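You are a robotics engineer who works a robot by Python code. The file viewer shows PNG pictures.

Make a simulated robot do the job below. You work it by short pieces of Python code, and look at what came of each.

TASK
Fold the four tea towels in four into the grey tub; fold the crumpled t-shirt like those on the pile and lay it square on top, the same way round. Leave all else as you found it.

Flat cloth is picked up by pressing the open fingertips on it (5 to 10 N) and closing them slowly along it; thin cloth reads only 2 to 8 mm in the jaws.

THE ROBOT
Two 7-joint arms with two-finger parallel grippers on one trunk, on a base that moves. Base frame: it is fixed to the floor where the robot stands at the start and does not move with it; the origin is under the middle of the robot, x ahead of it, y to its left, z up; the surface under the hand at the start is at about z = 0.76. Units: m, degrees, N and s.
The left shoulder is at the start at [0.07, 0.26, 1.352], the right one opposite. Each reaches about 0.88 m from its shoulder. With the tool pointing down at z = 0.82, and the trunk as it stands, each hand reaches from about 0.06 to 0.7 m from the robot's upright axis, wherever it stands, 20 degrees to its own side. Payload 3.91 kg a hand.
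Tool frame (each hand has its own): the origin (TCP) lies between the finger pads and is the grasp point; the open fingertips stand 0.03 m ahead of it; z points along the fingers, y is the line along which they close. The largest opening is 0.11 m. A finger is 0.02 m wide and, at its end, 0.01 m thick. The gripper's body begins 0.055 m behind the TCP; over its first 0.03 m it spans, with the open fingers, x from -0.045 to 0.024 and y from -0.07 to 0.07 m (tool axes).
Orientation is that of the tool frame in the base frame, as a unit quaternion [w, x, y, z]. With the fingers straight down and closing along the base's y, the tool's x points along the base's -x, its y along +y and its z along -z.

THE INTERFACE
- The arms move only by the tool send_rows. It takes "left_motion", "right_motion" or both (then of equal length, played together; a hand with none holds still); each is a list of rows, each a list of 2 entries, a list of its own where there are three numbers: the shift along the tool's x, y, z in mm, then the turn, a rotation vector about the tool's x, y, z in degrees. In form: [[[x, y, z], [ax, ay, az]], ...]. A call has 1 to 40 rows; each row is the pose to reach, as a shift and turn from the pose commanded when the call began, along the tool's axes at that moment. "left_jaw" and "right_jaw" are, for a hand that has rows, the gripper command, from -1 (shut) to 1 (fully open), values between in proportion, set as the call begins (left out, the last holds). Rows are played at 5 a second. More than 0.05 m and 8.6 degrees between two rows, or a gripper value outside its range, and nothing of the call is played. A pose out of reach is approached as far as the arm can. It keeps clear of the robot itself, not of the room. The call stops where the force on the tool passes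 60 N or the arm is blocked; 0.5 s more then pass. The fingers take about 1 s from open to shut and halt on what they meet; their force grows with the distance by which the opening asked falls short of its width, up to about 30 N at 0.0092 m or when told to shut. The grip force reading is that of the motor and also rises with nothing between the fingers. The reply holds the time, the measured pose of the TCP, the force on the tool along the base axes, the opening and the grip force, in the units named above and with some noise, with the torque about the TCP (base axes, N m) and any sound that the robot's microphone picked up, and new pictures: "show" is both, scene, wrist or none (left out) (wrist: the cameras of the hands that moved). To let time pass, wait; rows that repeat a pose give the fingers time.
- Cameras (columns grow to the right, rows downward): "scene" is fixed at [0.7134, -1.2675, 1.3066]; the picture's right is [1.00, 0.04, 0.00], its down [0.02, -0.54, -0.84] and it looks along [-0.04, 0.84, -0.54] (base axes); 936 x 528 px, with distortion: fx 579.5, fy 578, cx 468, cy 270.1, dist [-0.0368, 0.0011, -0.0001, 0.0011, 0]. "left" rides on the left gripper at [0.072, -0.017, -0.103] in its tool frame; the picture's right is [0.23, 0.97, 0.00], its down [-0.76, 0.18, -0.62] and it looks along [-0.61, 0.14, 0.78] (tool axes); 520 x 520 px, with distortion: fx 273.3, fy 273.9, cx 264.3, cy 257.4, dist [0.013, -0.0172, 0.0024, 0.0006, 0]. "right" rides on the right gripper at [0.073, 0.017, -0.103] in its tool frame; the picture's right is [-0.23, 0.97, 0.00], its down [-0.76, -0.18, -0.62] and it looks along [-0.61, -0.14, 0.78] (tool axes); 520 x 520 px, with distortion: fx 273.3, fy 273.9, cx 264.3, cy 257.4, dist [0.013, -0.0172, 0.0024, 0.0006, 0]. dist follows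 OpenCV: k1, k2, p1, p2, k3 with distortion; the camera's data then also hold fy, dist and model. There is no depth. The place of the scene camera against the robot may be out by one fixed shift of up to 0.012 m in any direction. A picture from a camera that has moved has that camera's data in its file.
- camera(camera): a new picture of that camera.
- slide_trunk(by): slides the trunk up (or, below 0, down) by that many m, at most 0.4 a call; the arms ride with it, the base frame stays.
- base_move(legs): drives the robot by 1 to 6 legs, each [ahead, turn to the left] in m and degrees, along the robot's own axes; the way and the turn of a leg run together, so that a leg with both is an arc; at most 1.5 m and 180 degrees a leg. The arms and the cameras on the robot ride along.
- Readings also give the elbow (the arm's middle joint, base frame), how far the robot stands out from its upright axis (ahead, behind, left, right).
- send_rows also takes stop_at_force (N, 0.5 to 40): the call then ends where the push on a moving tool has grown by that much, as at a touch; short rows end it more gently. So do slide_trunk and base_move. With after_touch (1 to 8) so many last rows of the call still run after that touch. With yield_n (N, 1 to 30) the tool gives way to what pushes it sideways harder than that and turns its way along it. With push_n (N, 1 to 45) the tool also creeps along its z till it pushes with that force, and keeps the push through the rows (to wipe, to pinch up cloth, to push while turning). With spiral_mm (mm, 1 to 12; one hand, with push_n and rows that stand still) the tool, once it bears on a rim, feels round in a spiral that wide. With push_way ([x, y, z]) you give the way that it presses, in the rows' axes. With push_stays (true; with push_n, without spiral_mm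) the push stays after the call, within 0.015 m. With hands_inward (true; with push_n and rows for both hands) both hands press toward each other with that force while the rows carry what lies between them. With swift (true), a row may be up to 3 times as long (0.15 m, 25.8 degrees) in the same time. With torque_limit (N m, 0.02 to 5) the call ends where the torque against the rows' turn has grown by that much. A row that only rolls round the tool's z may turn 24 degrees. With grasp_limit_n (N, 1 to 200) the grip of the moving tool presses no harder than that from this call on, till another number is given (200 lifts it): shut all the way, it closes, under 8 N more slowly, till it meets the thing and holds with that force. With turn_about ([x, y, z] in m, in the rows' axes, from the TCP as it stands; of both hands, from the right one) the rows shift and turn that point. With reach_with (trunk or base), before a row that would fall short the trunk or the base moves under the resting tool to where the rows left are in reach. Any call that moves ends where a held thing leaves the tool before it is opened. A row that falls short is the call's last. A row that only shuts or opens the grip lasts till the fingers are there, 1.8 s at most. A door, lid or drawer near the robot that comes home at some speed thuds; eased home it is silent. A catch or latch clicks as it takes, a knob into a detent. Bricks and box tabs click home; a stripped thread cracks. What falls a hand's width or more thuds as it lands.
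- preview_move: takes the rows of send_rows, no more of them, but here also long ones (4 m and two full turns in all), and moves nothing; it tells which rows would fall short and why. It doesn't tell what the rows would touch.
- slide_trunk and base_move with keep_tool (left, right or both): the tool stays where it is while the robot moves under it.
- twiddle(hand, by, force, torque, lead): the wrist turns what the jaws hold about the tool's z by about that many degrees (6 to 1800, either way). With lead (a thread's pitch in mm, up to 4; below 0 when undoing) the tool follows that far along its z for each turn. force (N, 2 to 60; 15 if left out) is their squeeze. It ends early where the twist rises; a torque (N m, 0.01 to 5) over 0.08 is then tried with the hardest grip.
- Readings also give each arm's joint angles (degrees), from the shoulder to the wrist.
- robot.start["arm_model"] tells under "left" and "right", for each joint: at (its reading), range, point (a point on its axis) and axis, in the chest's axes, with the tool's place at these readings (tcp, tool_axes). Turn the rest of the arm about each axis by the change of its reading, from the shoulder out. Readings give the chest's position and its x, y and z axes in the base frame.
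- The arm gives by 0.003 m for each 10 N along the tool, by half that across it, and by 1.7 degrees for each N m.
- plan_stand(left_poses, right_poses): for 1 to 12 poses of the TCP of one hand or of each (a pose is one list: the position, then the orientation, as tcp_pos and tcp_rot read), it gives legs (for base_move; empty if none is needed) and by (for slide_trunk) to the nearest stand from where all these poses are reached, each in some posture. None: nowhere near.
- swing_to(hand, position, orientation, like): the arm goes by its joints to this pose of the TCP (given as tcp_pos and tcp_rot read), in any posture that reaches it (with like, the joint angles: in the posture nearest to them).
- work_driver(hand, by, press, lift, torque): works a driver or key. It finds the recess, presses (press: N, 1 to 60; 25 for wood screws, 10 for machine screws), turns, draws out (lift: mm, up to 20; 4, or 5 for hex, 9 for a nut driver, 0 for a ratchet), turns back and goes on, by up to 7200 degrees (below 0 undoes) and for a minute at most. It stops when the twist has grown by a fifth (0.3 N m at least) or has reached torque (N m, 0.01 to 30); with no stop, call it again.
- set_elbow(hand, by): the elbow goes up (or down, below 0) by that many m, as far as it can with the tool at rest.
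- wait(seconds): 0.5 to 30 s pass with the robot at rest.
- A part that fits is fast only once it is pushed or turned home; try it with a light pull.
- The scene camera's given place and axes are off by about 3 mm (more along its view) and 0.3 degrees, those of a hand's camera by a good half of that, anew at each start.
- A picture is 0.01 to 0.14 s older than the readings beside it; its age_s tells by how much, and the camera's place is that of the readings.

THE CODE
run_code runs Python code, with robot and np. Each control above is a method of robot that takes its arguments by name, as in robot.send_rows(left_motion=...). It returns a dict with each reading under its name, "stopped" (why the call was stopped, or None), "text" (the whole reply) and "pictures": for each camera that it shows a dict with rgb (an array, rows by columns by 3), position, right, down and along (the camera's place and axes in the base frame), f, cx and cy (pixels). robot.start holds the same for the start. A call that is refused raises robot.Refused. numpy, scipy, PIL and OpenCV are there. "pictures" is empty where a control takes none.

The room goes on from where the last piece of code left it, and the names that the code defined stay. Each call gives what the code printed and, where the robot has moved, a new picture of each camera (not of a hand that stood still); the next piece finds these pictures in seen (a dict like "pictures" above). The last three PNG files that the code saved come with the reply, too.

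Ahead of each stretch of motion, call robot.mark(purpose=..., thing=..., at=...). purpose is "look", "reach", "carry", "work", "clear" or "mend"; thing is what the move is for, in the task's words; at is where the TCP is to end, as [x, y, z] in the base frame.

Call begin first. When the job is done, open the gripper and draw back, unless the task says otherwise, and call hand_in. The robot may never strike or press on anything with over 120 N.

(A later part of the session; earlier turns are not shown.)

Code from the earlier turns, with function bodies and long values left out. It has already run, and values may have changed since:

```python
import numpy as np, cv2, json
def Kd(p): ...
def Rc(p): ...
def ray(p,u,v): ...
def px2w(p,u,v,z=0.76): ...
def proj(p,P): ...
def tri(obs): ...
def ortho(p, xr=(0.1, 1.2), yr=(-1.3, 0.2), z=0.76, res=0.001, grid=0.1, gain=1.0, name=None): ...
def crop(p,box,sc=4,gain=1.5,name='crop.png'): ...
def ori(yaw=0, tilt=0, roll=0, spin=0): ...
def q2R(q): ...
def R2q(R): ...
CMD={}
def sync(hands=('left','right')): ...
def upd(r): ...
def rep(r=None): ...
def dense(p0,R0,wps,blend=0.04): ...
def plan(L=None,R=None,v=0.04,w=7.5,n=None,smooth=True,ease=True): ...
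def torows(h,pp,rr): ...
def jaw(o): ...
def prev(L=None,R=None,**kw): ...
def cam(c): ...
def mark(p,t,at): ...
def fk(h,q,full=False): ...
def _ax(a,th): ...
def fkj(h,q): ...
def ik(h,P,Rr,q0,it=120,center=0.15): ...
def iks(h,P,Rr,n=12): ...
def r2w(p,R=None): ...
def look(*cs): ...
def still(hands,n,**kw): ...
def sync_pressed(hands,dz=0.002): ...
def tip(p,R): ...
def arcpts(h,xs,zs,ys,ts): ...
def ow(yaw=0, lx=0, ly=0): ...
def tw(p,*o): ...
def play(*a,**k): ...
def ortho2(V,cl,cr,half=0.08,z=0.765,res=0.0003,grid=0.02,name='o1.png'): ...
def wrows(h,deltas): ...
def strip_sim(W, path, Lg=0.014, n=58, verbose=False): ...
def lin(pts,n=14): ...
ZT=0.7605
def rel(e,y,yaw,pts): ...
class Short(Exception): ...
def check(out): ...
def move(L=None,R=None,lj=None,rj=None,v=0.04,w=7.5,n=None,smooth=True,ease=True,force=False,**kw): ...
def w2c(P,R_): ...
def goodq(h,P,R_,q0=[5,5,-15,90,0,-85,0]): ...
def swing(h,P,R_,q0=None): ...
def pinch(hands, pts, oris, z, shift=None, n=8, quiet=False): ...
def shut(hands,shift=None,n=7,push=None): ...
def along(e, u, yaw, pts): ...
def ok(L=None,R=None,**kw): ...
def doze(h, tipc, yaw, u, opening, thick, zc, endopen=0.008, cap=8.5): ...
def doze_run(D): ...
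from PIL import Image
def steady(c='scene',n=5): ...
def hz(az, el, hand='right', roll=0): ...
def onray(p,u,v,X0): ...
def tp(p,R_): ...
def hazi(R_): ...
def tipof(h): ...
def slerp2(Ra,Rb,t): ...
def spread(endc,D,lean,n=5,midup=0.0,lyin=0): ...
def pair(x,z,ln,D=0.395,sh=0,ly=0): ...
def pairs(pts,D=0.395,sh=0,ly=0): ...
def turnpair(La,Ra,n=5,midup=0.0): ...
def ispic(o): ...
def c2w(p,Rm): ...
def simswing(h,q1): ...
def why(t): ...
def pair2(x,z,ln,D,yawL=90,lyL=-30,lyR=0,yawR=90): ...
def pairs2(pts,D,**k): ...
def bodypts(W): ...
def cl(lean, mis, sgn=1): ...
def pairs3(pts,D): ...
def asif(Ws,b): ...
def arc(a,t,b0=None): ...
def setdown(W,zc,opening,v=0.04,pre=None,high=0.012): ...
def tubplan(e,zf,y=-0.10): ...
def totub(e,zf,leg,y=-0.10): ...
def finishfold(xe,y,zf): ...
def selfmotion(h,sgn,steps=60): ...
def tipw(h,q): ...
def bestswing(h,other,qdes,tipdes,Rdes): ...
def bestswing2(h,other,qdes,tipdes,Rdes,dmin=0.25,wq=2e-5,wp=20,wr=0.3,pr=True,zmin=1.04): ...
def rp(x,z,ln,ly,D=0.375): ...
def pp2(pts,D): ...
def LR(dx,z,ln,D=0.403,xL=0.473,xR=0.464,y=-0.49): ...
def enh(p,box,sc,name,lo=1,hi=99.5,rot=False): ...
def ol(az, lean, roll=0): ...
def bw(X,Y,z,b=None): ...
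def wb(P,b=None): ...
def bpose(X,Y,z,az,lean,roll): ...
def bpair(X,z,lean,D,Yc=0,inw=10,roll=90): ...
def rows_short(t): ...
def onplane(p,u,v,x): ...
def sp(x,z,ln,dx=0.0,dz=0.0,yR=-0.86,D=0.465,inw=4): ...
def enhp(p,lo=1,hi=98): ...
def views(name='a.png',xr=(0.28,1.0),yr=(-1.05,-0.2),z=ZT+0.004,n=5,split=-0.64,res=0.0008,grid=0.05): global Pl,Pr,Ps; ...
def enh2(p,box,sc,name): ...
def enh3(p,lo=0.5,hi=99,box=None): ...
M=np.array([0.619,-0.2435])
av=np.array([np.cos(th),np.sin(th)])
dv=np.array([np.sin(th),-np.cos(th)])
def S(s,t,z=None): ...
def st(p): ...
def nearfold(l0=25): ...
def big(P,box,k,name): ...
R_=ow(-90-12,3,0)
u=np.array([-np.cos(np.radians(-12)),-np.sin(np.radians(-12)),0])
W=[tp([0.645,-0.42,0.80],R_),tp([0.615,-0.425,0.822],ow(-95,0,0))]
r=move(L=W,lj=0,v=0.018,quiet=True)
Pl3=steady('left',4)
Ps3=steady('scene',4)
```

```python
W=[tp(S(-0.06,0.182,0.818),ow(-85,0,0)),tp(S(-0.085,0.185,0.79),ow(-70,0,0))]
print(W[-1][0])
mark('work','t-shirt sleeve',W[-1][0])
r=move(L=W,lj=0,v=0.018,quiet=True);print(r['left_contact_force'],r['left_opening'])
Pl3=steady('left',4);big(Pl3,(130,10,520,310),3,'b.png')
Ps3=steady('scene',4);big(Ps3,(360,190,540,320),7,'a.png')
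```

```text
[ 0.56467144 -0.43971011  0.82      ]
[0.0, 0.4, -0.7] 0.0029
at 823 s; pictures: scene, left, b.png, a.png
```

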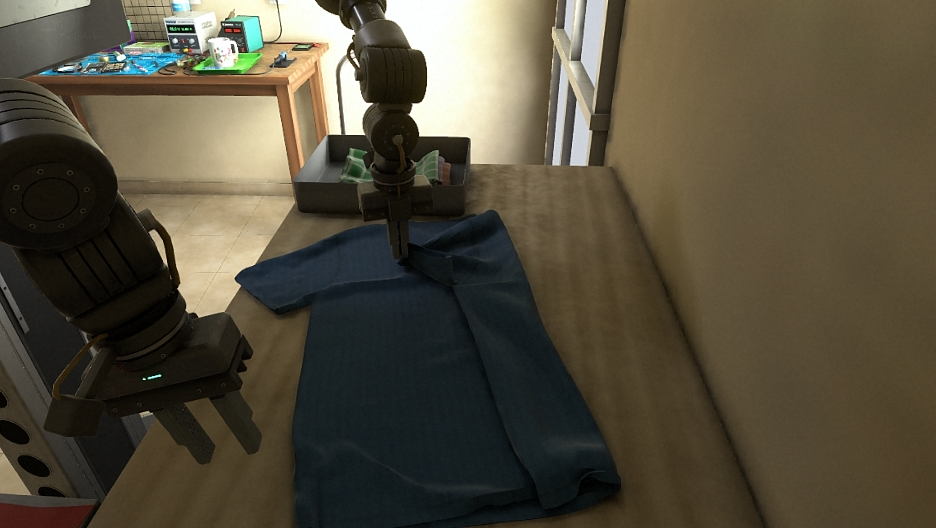

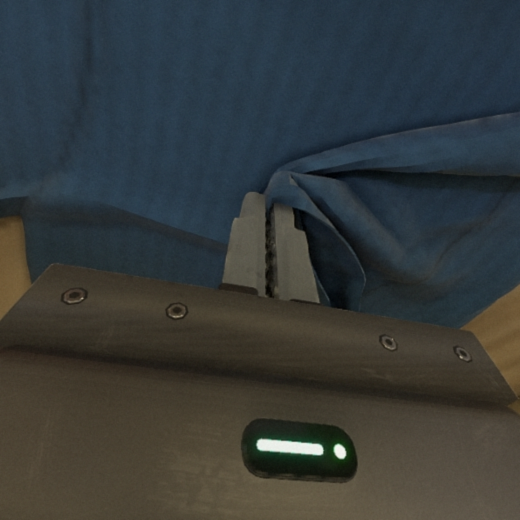

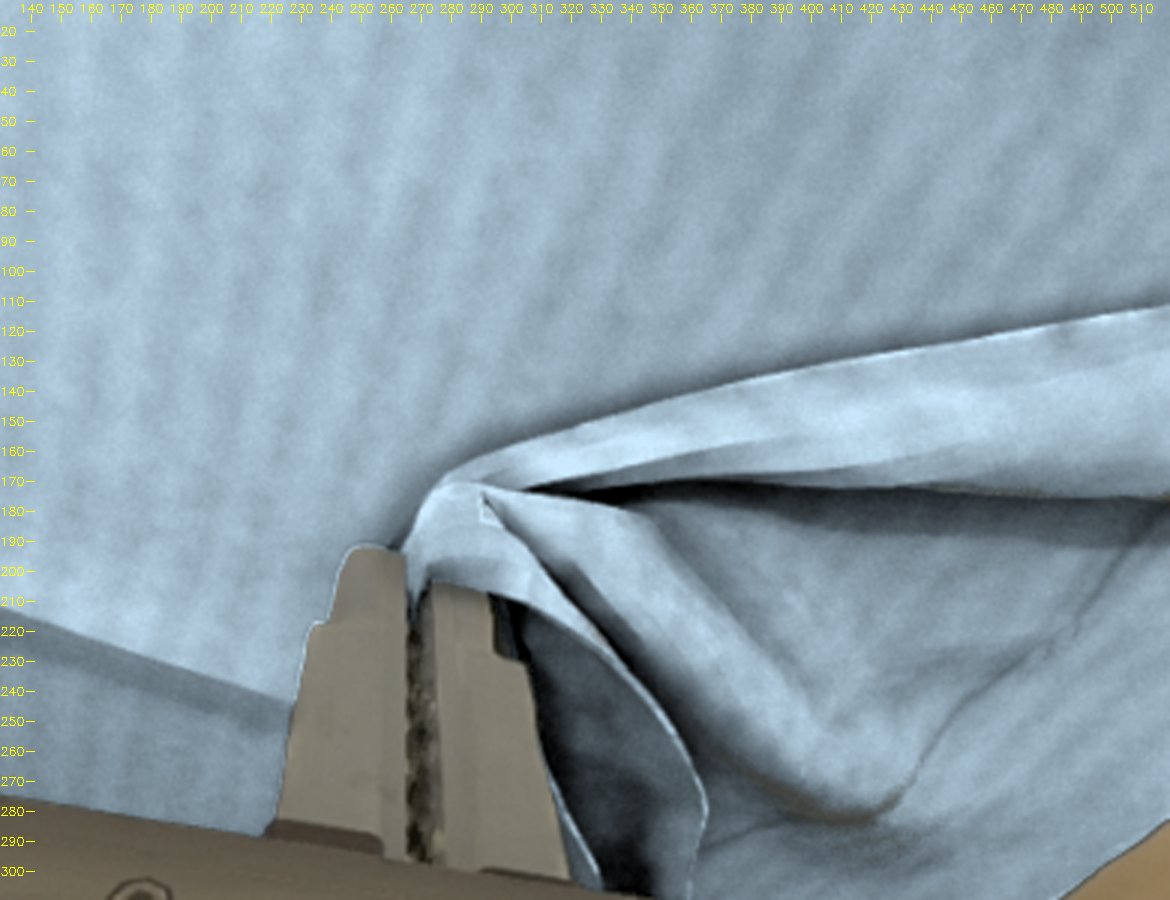

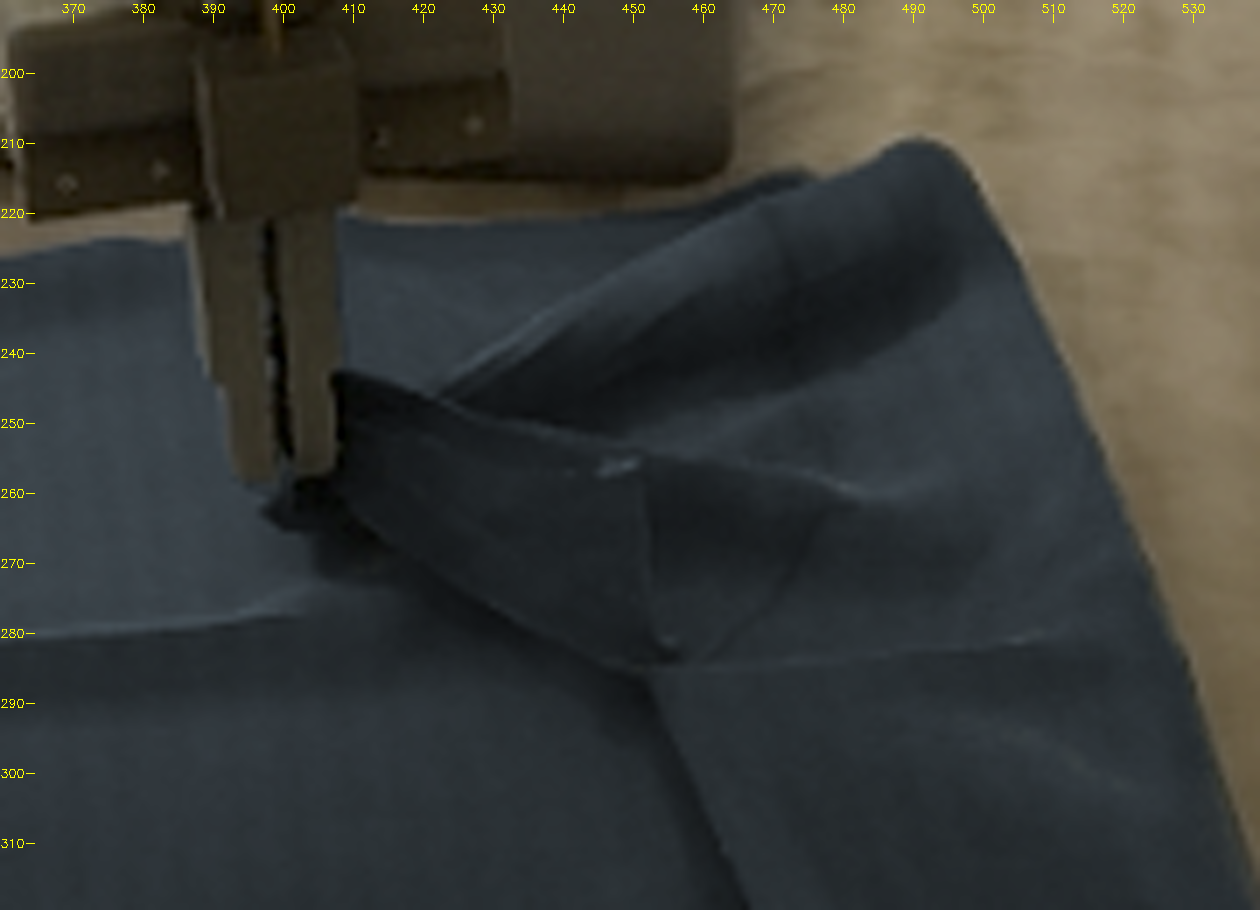

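```python
W=[tp(S(-0.078,0.195,0.783),ol(35,36,-90))]
o,t=ok(L=W);print(rows_short(t))
mark('work','t-shirt sleeve',W[-1][0])
r=move(L=W,lj=0,v=0.018,quiet=True);print(r['left_contact_force'],r['left_opening'])
Pl3=steady('left',4);big(Pl3,(130,10,520,310),3,'b.png')
Ps3=steady('scene',4);big(Ps3,(360,190,540,320),7,'a.png')
```

```text
OK
[-0.4, 0.4, -0.8] 0.0029
at 825 s; pictures: scene, left, b.png, a.png
```

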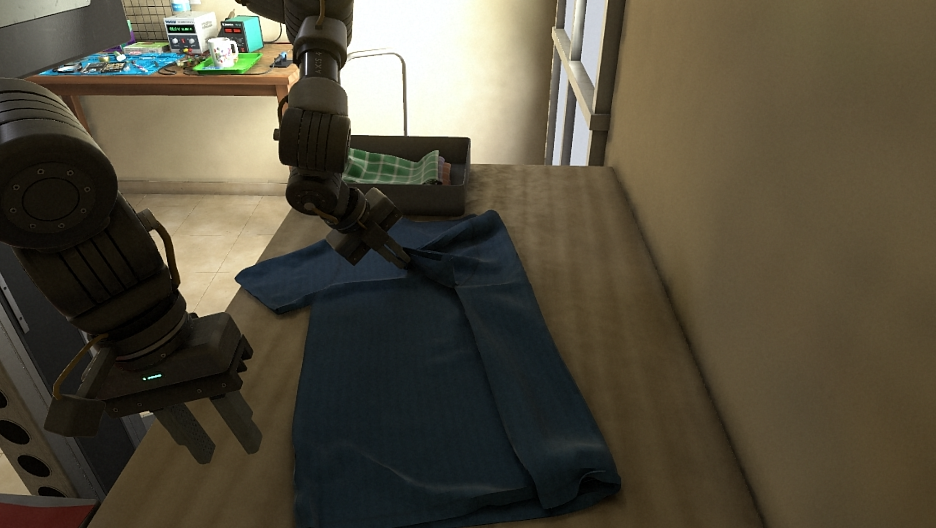

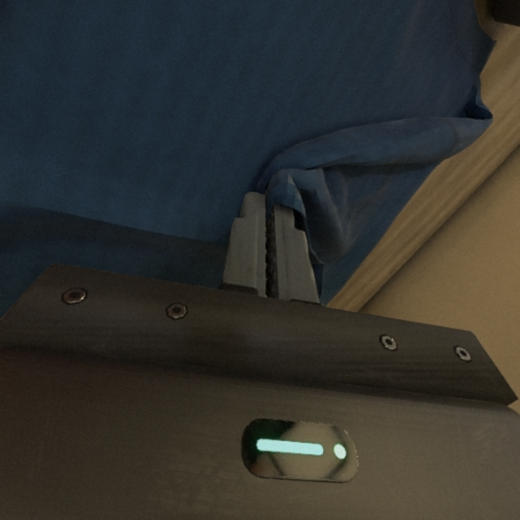

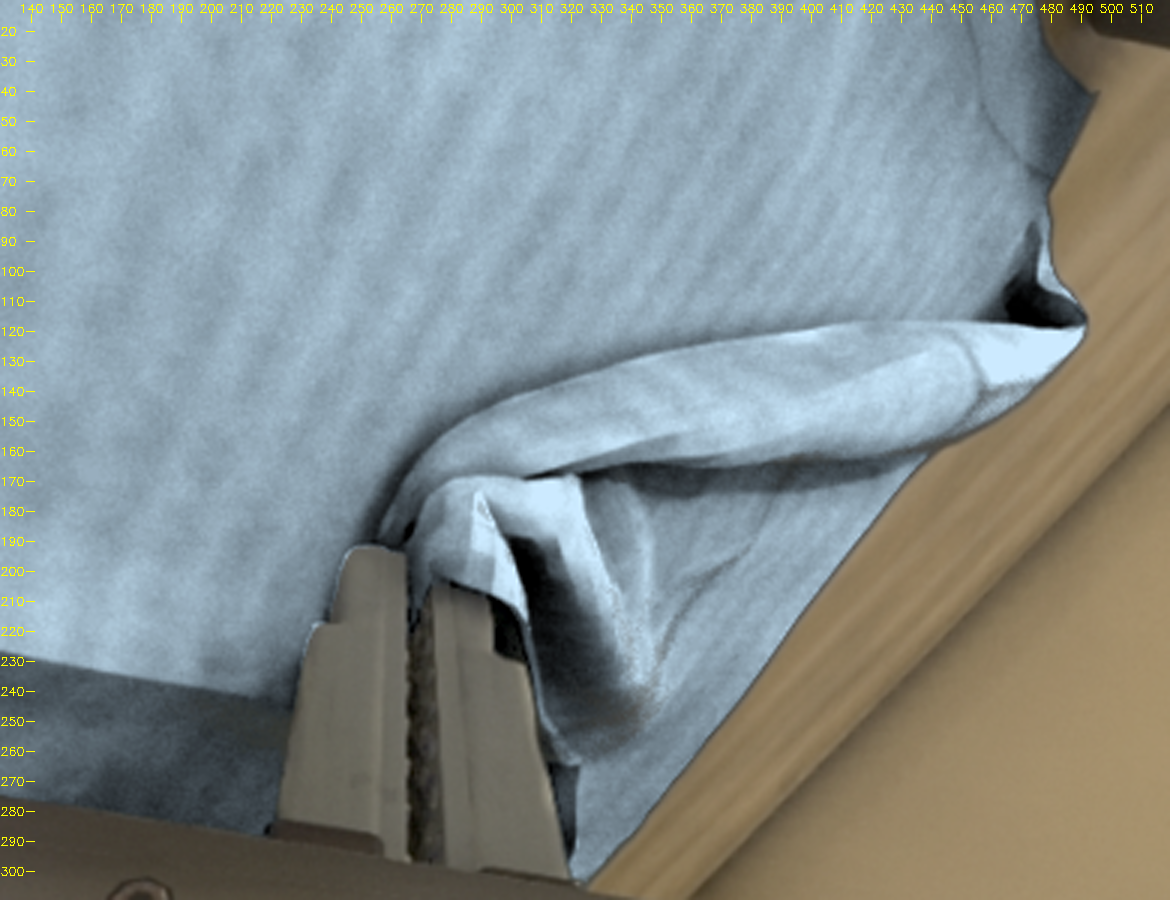

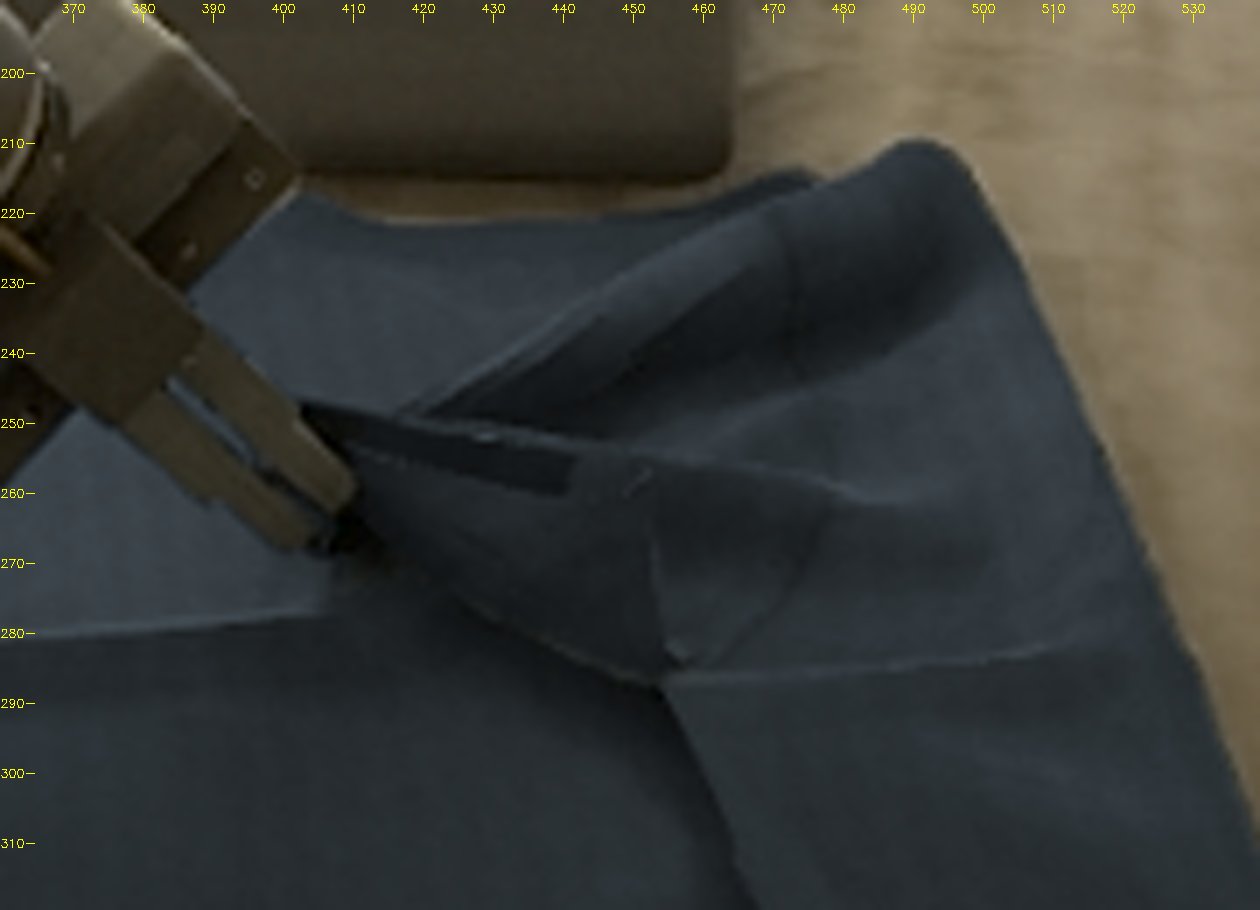

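```python
R0=CMD['left'][1];p0=tipof('left');z0=R0.apply([0,0,1])
mark('clear','t-shirt sleeve',p0-z0*0.05)
move(L=[tp(p0-z0*0.002,R0)],lj=0.018,n=2,quiet=True)
W=[tp(p0-z0*0.025+[-0.008,0,0],R0),tp([0.55,-0.44,0.85],ol(20,20,-60)),tp([0.60,-0.425,0.865],ol(10,8,-30))]
r=move(L=W,lj=0.018,v=0.03,quiet=True);print(r['left_contact_force'],r['left_opening'])
Pl3=steady('left',6);big(Pl3,(60,10,460,310),3,'b.png')
Ps3=steady('scene',6);big(Ps3,(360,190,540,320),7,'a.png')
```

```text
[-0.6, 0.3, -0.5] 0.0179
at 828 s; pictures: scene, left, b.png, a.png
```

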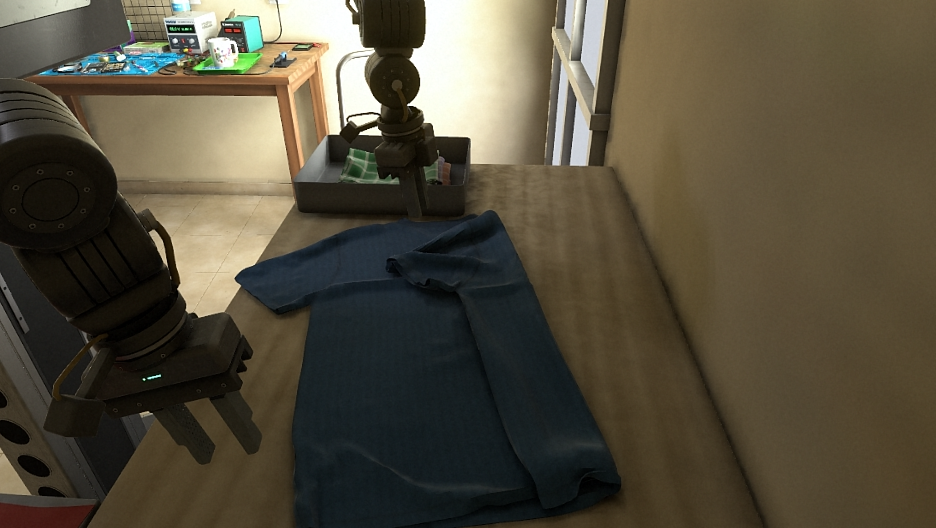

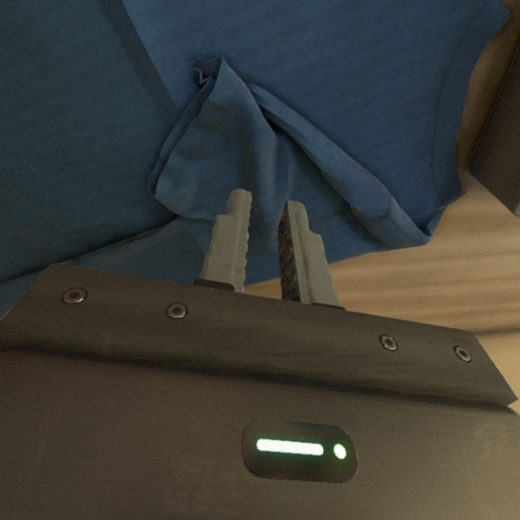

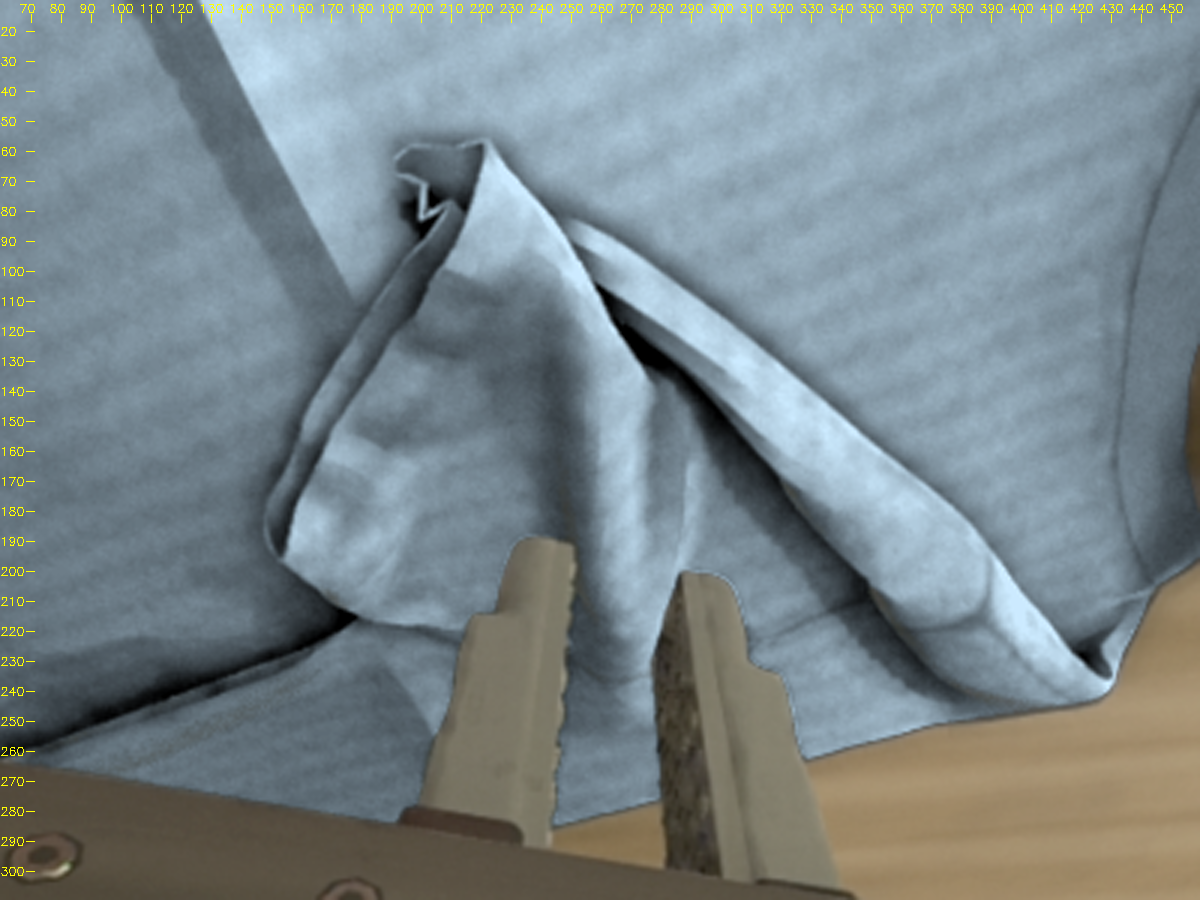

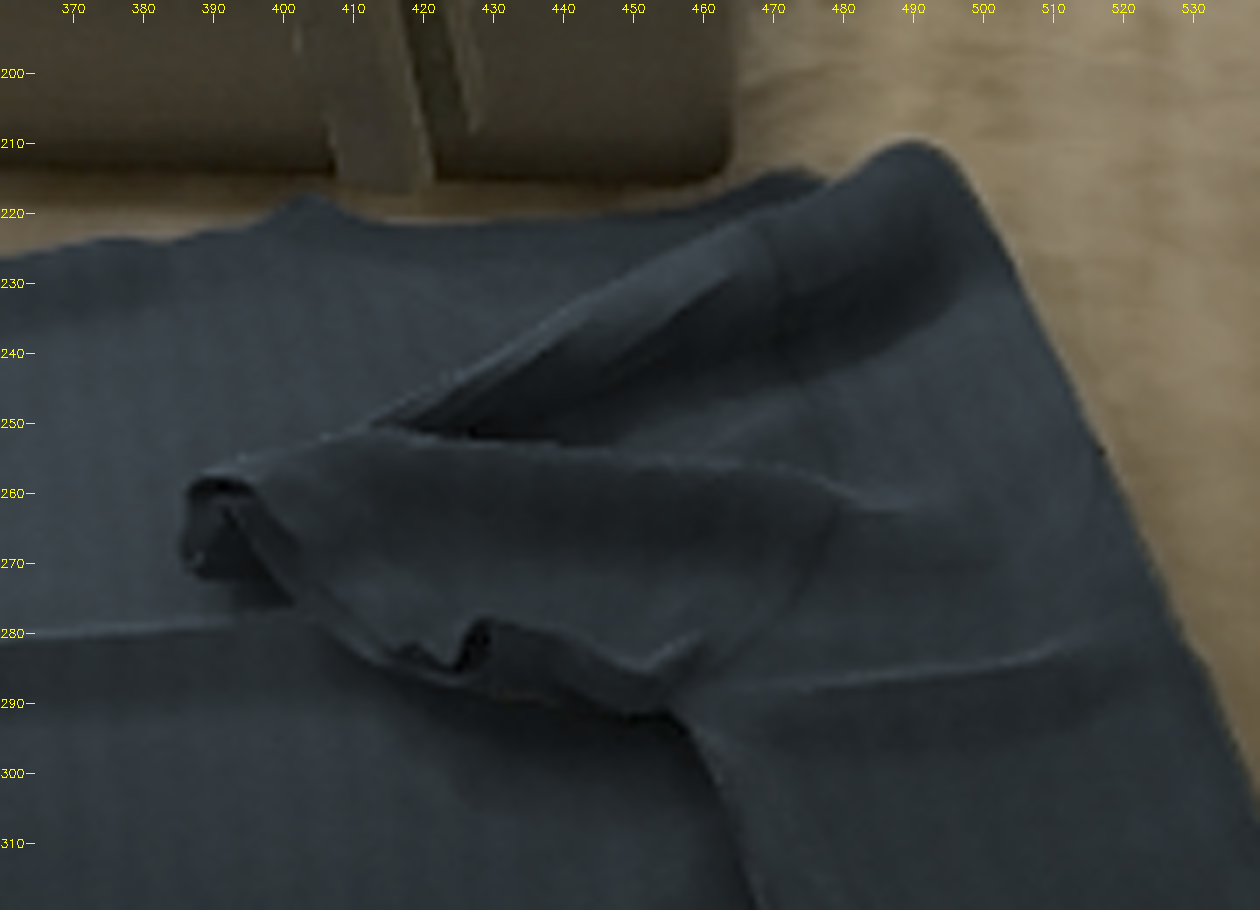

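```python
def sortho(P,sr,tr,z,res=0.001,grid=0.05,name=None,off=(0,0)):
    ss=np.arange(sr[1],sr[0],-res);ts=np.arange(tr[0],tr[1],res);A,B=np.meshgrid(ss,ts,indexing='ij')
    X=M[None,None]+A[...,None]*av+B[...,None]*dv+np.array(off)
    uv=proj(P,np.c_[X.reshape(-1,2),np.full(A.size,z)]).astype(np.float32)
    o=np.ascontiguousarray(cv2.remap(P['rgb'],uv[:,0].reshape(A.shape),uv[:,1].reshape(A.shape),cv2.INTER_CUBIC));ov=o.copy()
    for s in np.arange(np.ceil(sr[0]/grid)*grid,sr[1],grid):
        r=int(round((sr[1]-s)/res));cv2.line(ov,(0,r),(o.shape[1],r),(0,255,255),1)
    for t in np.arange(np.ceil(tr[0]/grid)*grid,tr[1],grid):
        c=int(round((t-tr[0])/res));cv2.line(ov,(c,0),(c,o.shape[0]),(0,255,255),1)
    o=cv2.addWeighted(ov,0.3,o,0.7,0)
    for s in np.arange(np.ceil(sr[0]/grid)*grid,sr[1],grid): cv2.putText(o,'%.2f'%s,(2,int(round((sr[1]-s)/res))-2),0,0.45,(255,255,0),1)
    for t in np.arange(np.ceil(tr[0]/grid)*grid,tr[1],grid): cv2.putText(o,'%.2f'%t,(int(round((t-tr[0])/res))+2,14),0,0.45,(255,255,0),1)
    if name: Image.fromarray(o).save(name)
    return o
SO=(-0.006,0.008)
sortho(enh3(Ps3),(-0.42,0.2),(-0.06,0.74),ZT+0.004,res=0.0007,name='a.png',off=SO)
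sortho(enh3(Pl3),(-0.2,0.2),(-0.06,0.36),ZT+0.015,res=0.0005,grid=0.02,name='b.png')
for a,b in [((490,211),(430,238)),((470,223),(388,198)),((472,232),(375,218)),((429,279),(155,195)),((390,258),(221,58)),((413,250),(255,88))]:
    X,e=tri([(Ps3,*a),(Pl3,*b)]);print(a,b,X.round(3),e,st(X))
```

```text
(490, 211) (430, 238) [ 0.711 -0.268  0.793] [0.002, 0.002] [0.087 0.039]
(470, 223) (388, 198) [ 0.67  -0.311  0.784] [0.0083, 0.0083] [0.04  0.075]
(472, 232) (375, 218) [ 0.681 -0.326  0.783] [0.0022, 0.0022] [0.048 0.091]
(429, 279) (155, 195) [ 0.619 -0.513  0.798] [0.0, 0.0] [-0.043  0.266]
(390, 258) (221, 58) [ 0.542 -0.44   0.79 ] [0.0029, 0.0029] [-0.107  0.182]
(413, 250) (255, 88) [ 0.57 -0.42  0.79] [0.0125, 0.0125] [-0.077  0.166]
at 828 s; pictures: a.png, b.png
```

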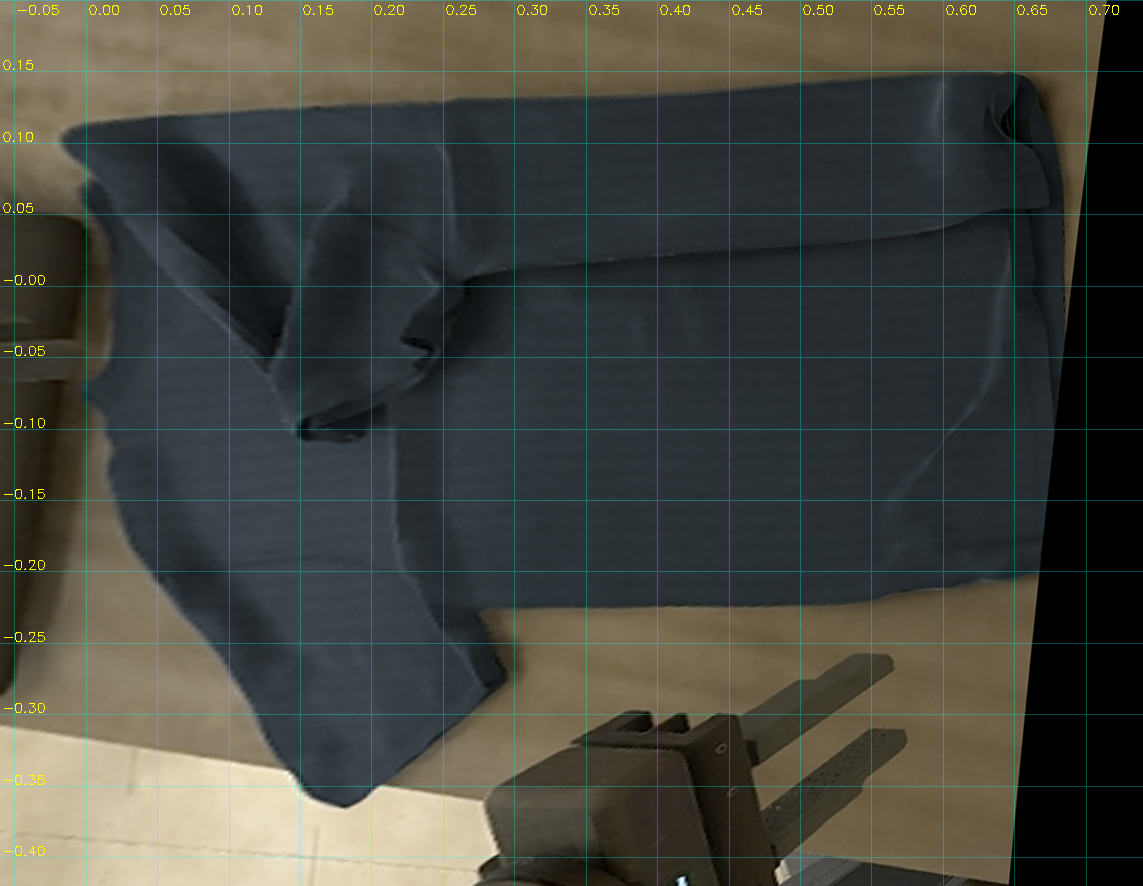

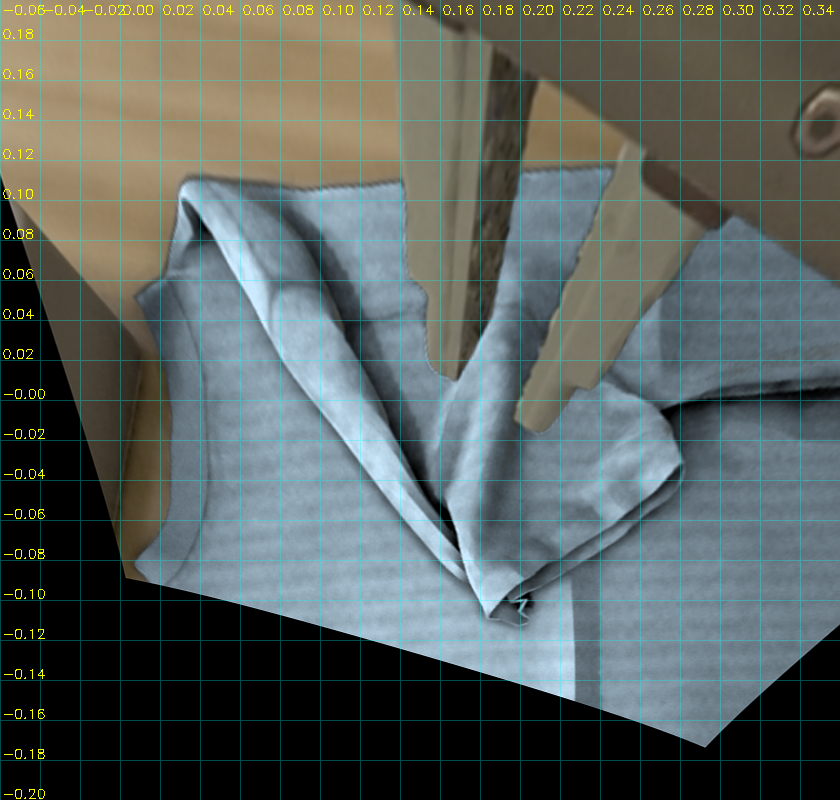

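```python
R_=ow(40,4,0)
c=S(0.028,0.094)
W=[tp([c[0]-0.01,c[1]-0.015,0.83],ow(28,4,0)),tp([*c,0.80],R_),tp([*c,0.776],R_)]
o,t=ok(L=W+[tp(S(0.12,0.08,0.82),ow(40,8,0))]);print(rows_short(t))
mark('reach','t-shirt shoulder',W[-1][0])
r=move(L=W,lj=0.046,v=0.025,quiet=True);print(r['left_contact_force'],r['left_opening'])
Pl3=steady('left',4);big(Pl3,(100,40,460,310),3,'b.png')
Ps3=steady('scene',4);big(Ps3,(360,170,540,320),6,'a.png')
```

```text
OK
[-0.3, 0.5, -0.5] 0.046
at 831 s; pictures: scene, left, b.png, a.png
```

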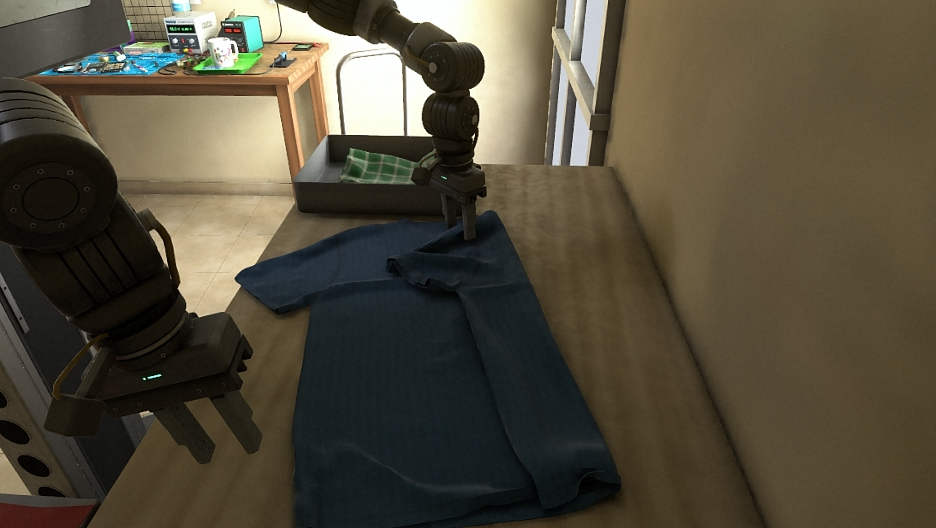

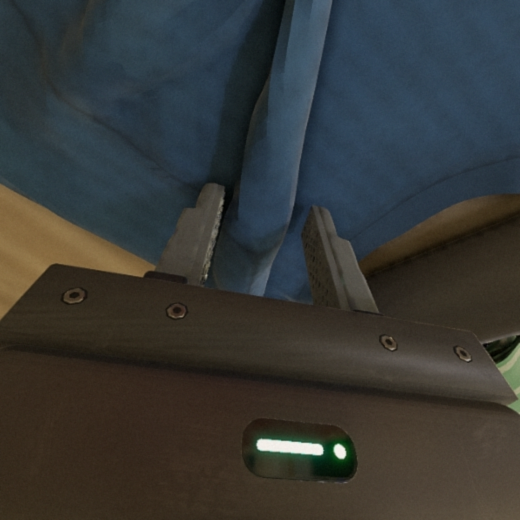

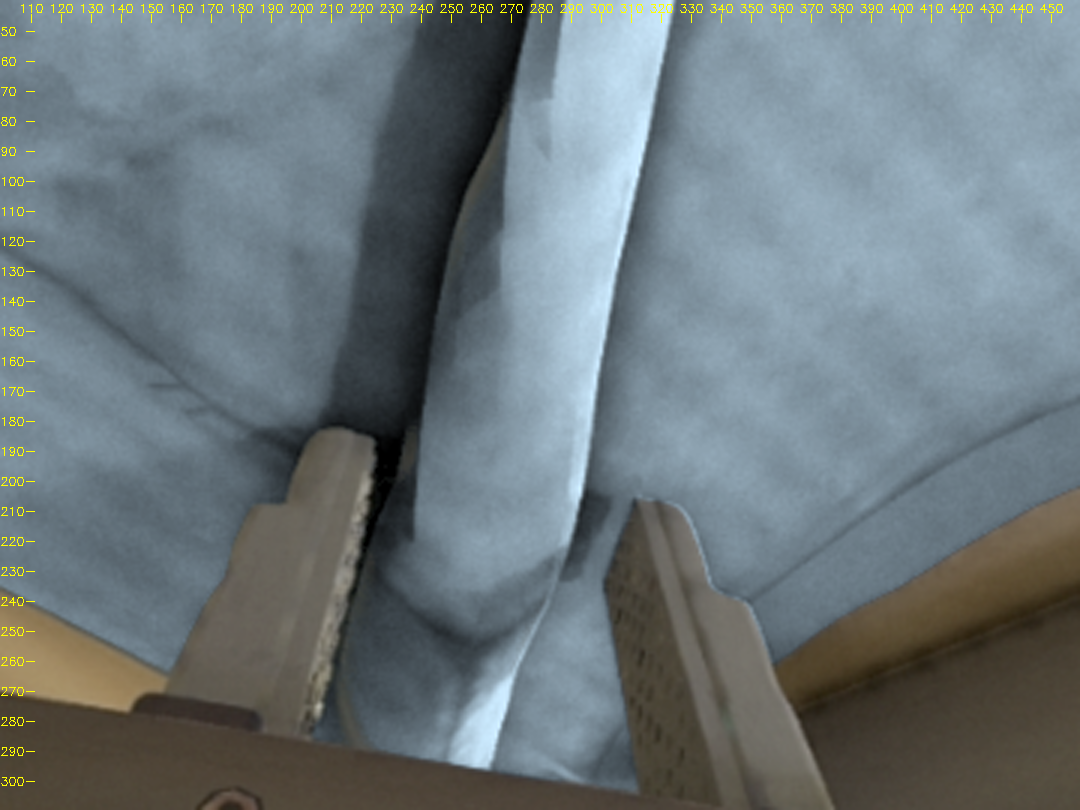

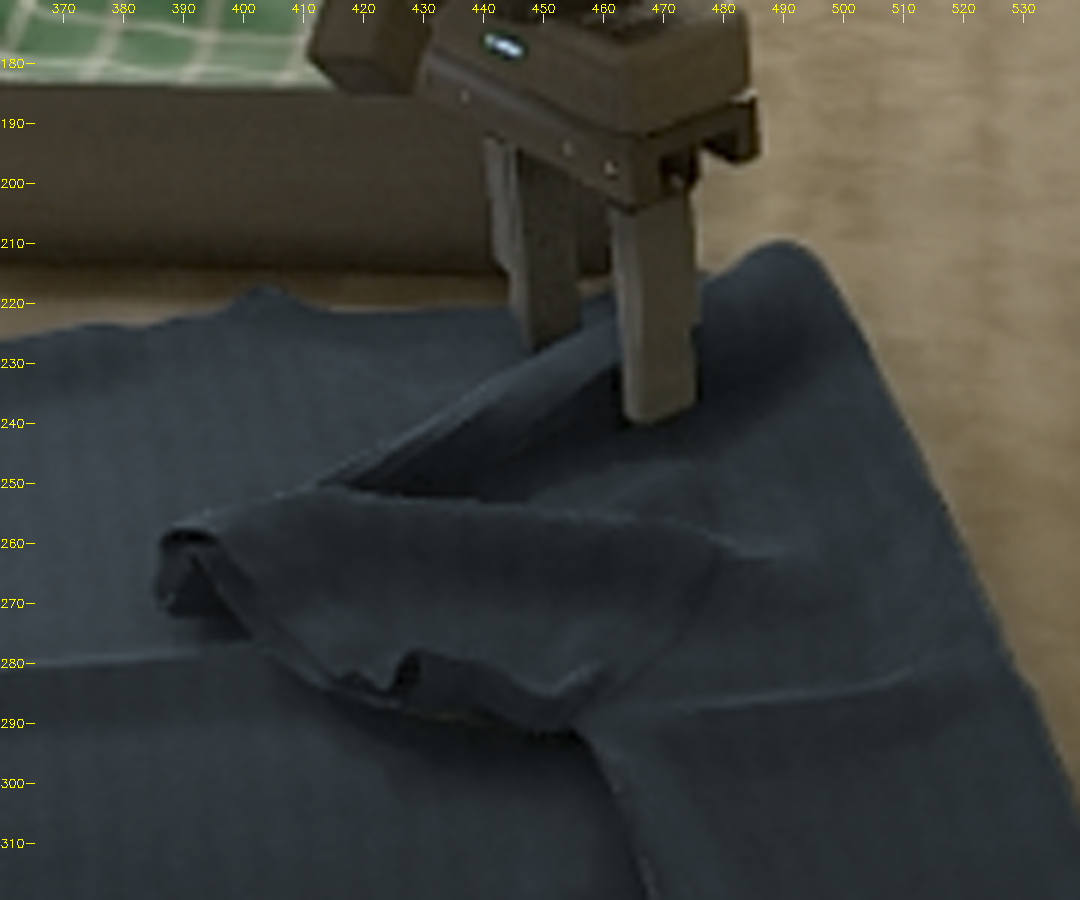

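```python
mark('work','t-shirt shoulder',tip(S(0.08,0.066,0.778),R_))
shut(['left'],None,n=7)
W=[tp(S(0.05,0.088,0.797),ow(40,5,0)),tp(S(0.088,0.075,0.797),ow(45,7,0)),tp(S(0.08,0.066,0.778),ow(45,9,-6))]
r=move(L=W,lj=0,v=0.015,quiet=True);print(r['left_contact_force'],r['left_opening'])
Pl3=steady('left',4);big(Pl3,(60,10,460,310),3,'b.png')
Ps3=steady('scene',4);big(Ps3,(360,170,560,320),6,'a.png')
sortho(enh3(Ps3),(-0.2,0.2),(-0.06,0.74),ZT+0.004,res=0.0007,name='c.png',off=SO);
```

```text
shut {'left': (0.0025, 30.0, -0.8)}
[0.2, 0.0, -0.3] 0.0025
at 839 s; pictures: scene, left, b.png, a.png, c.png
```

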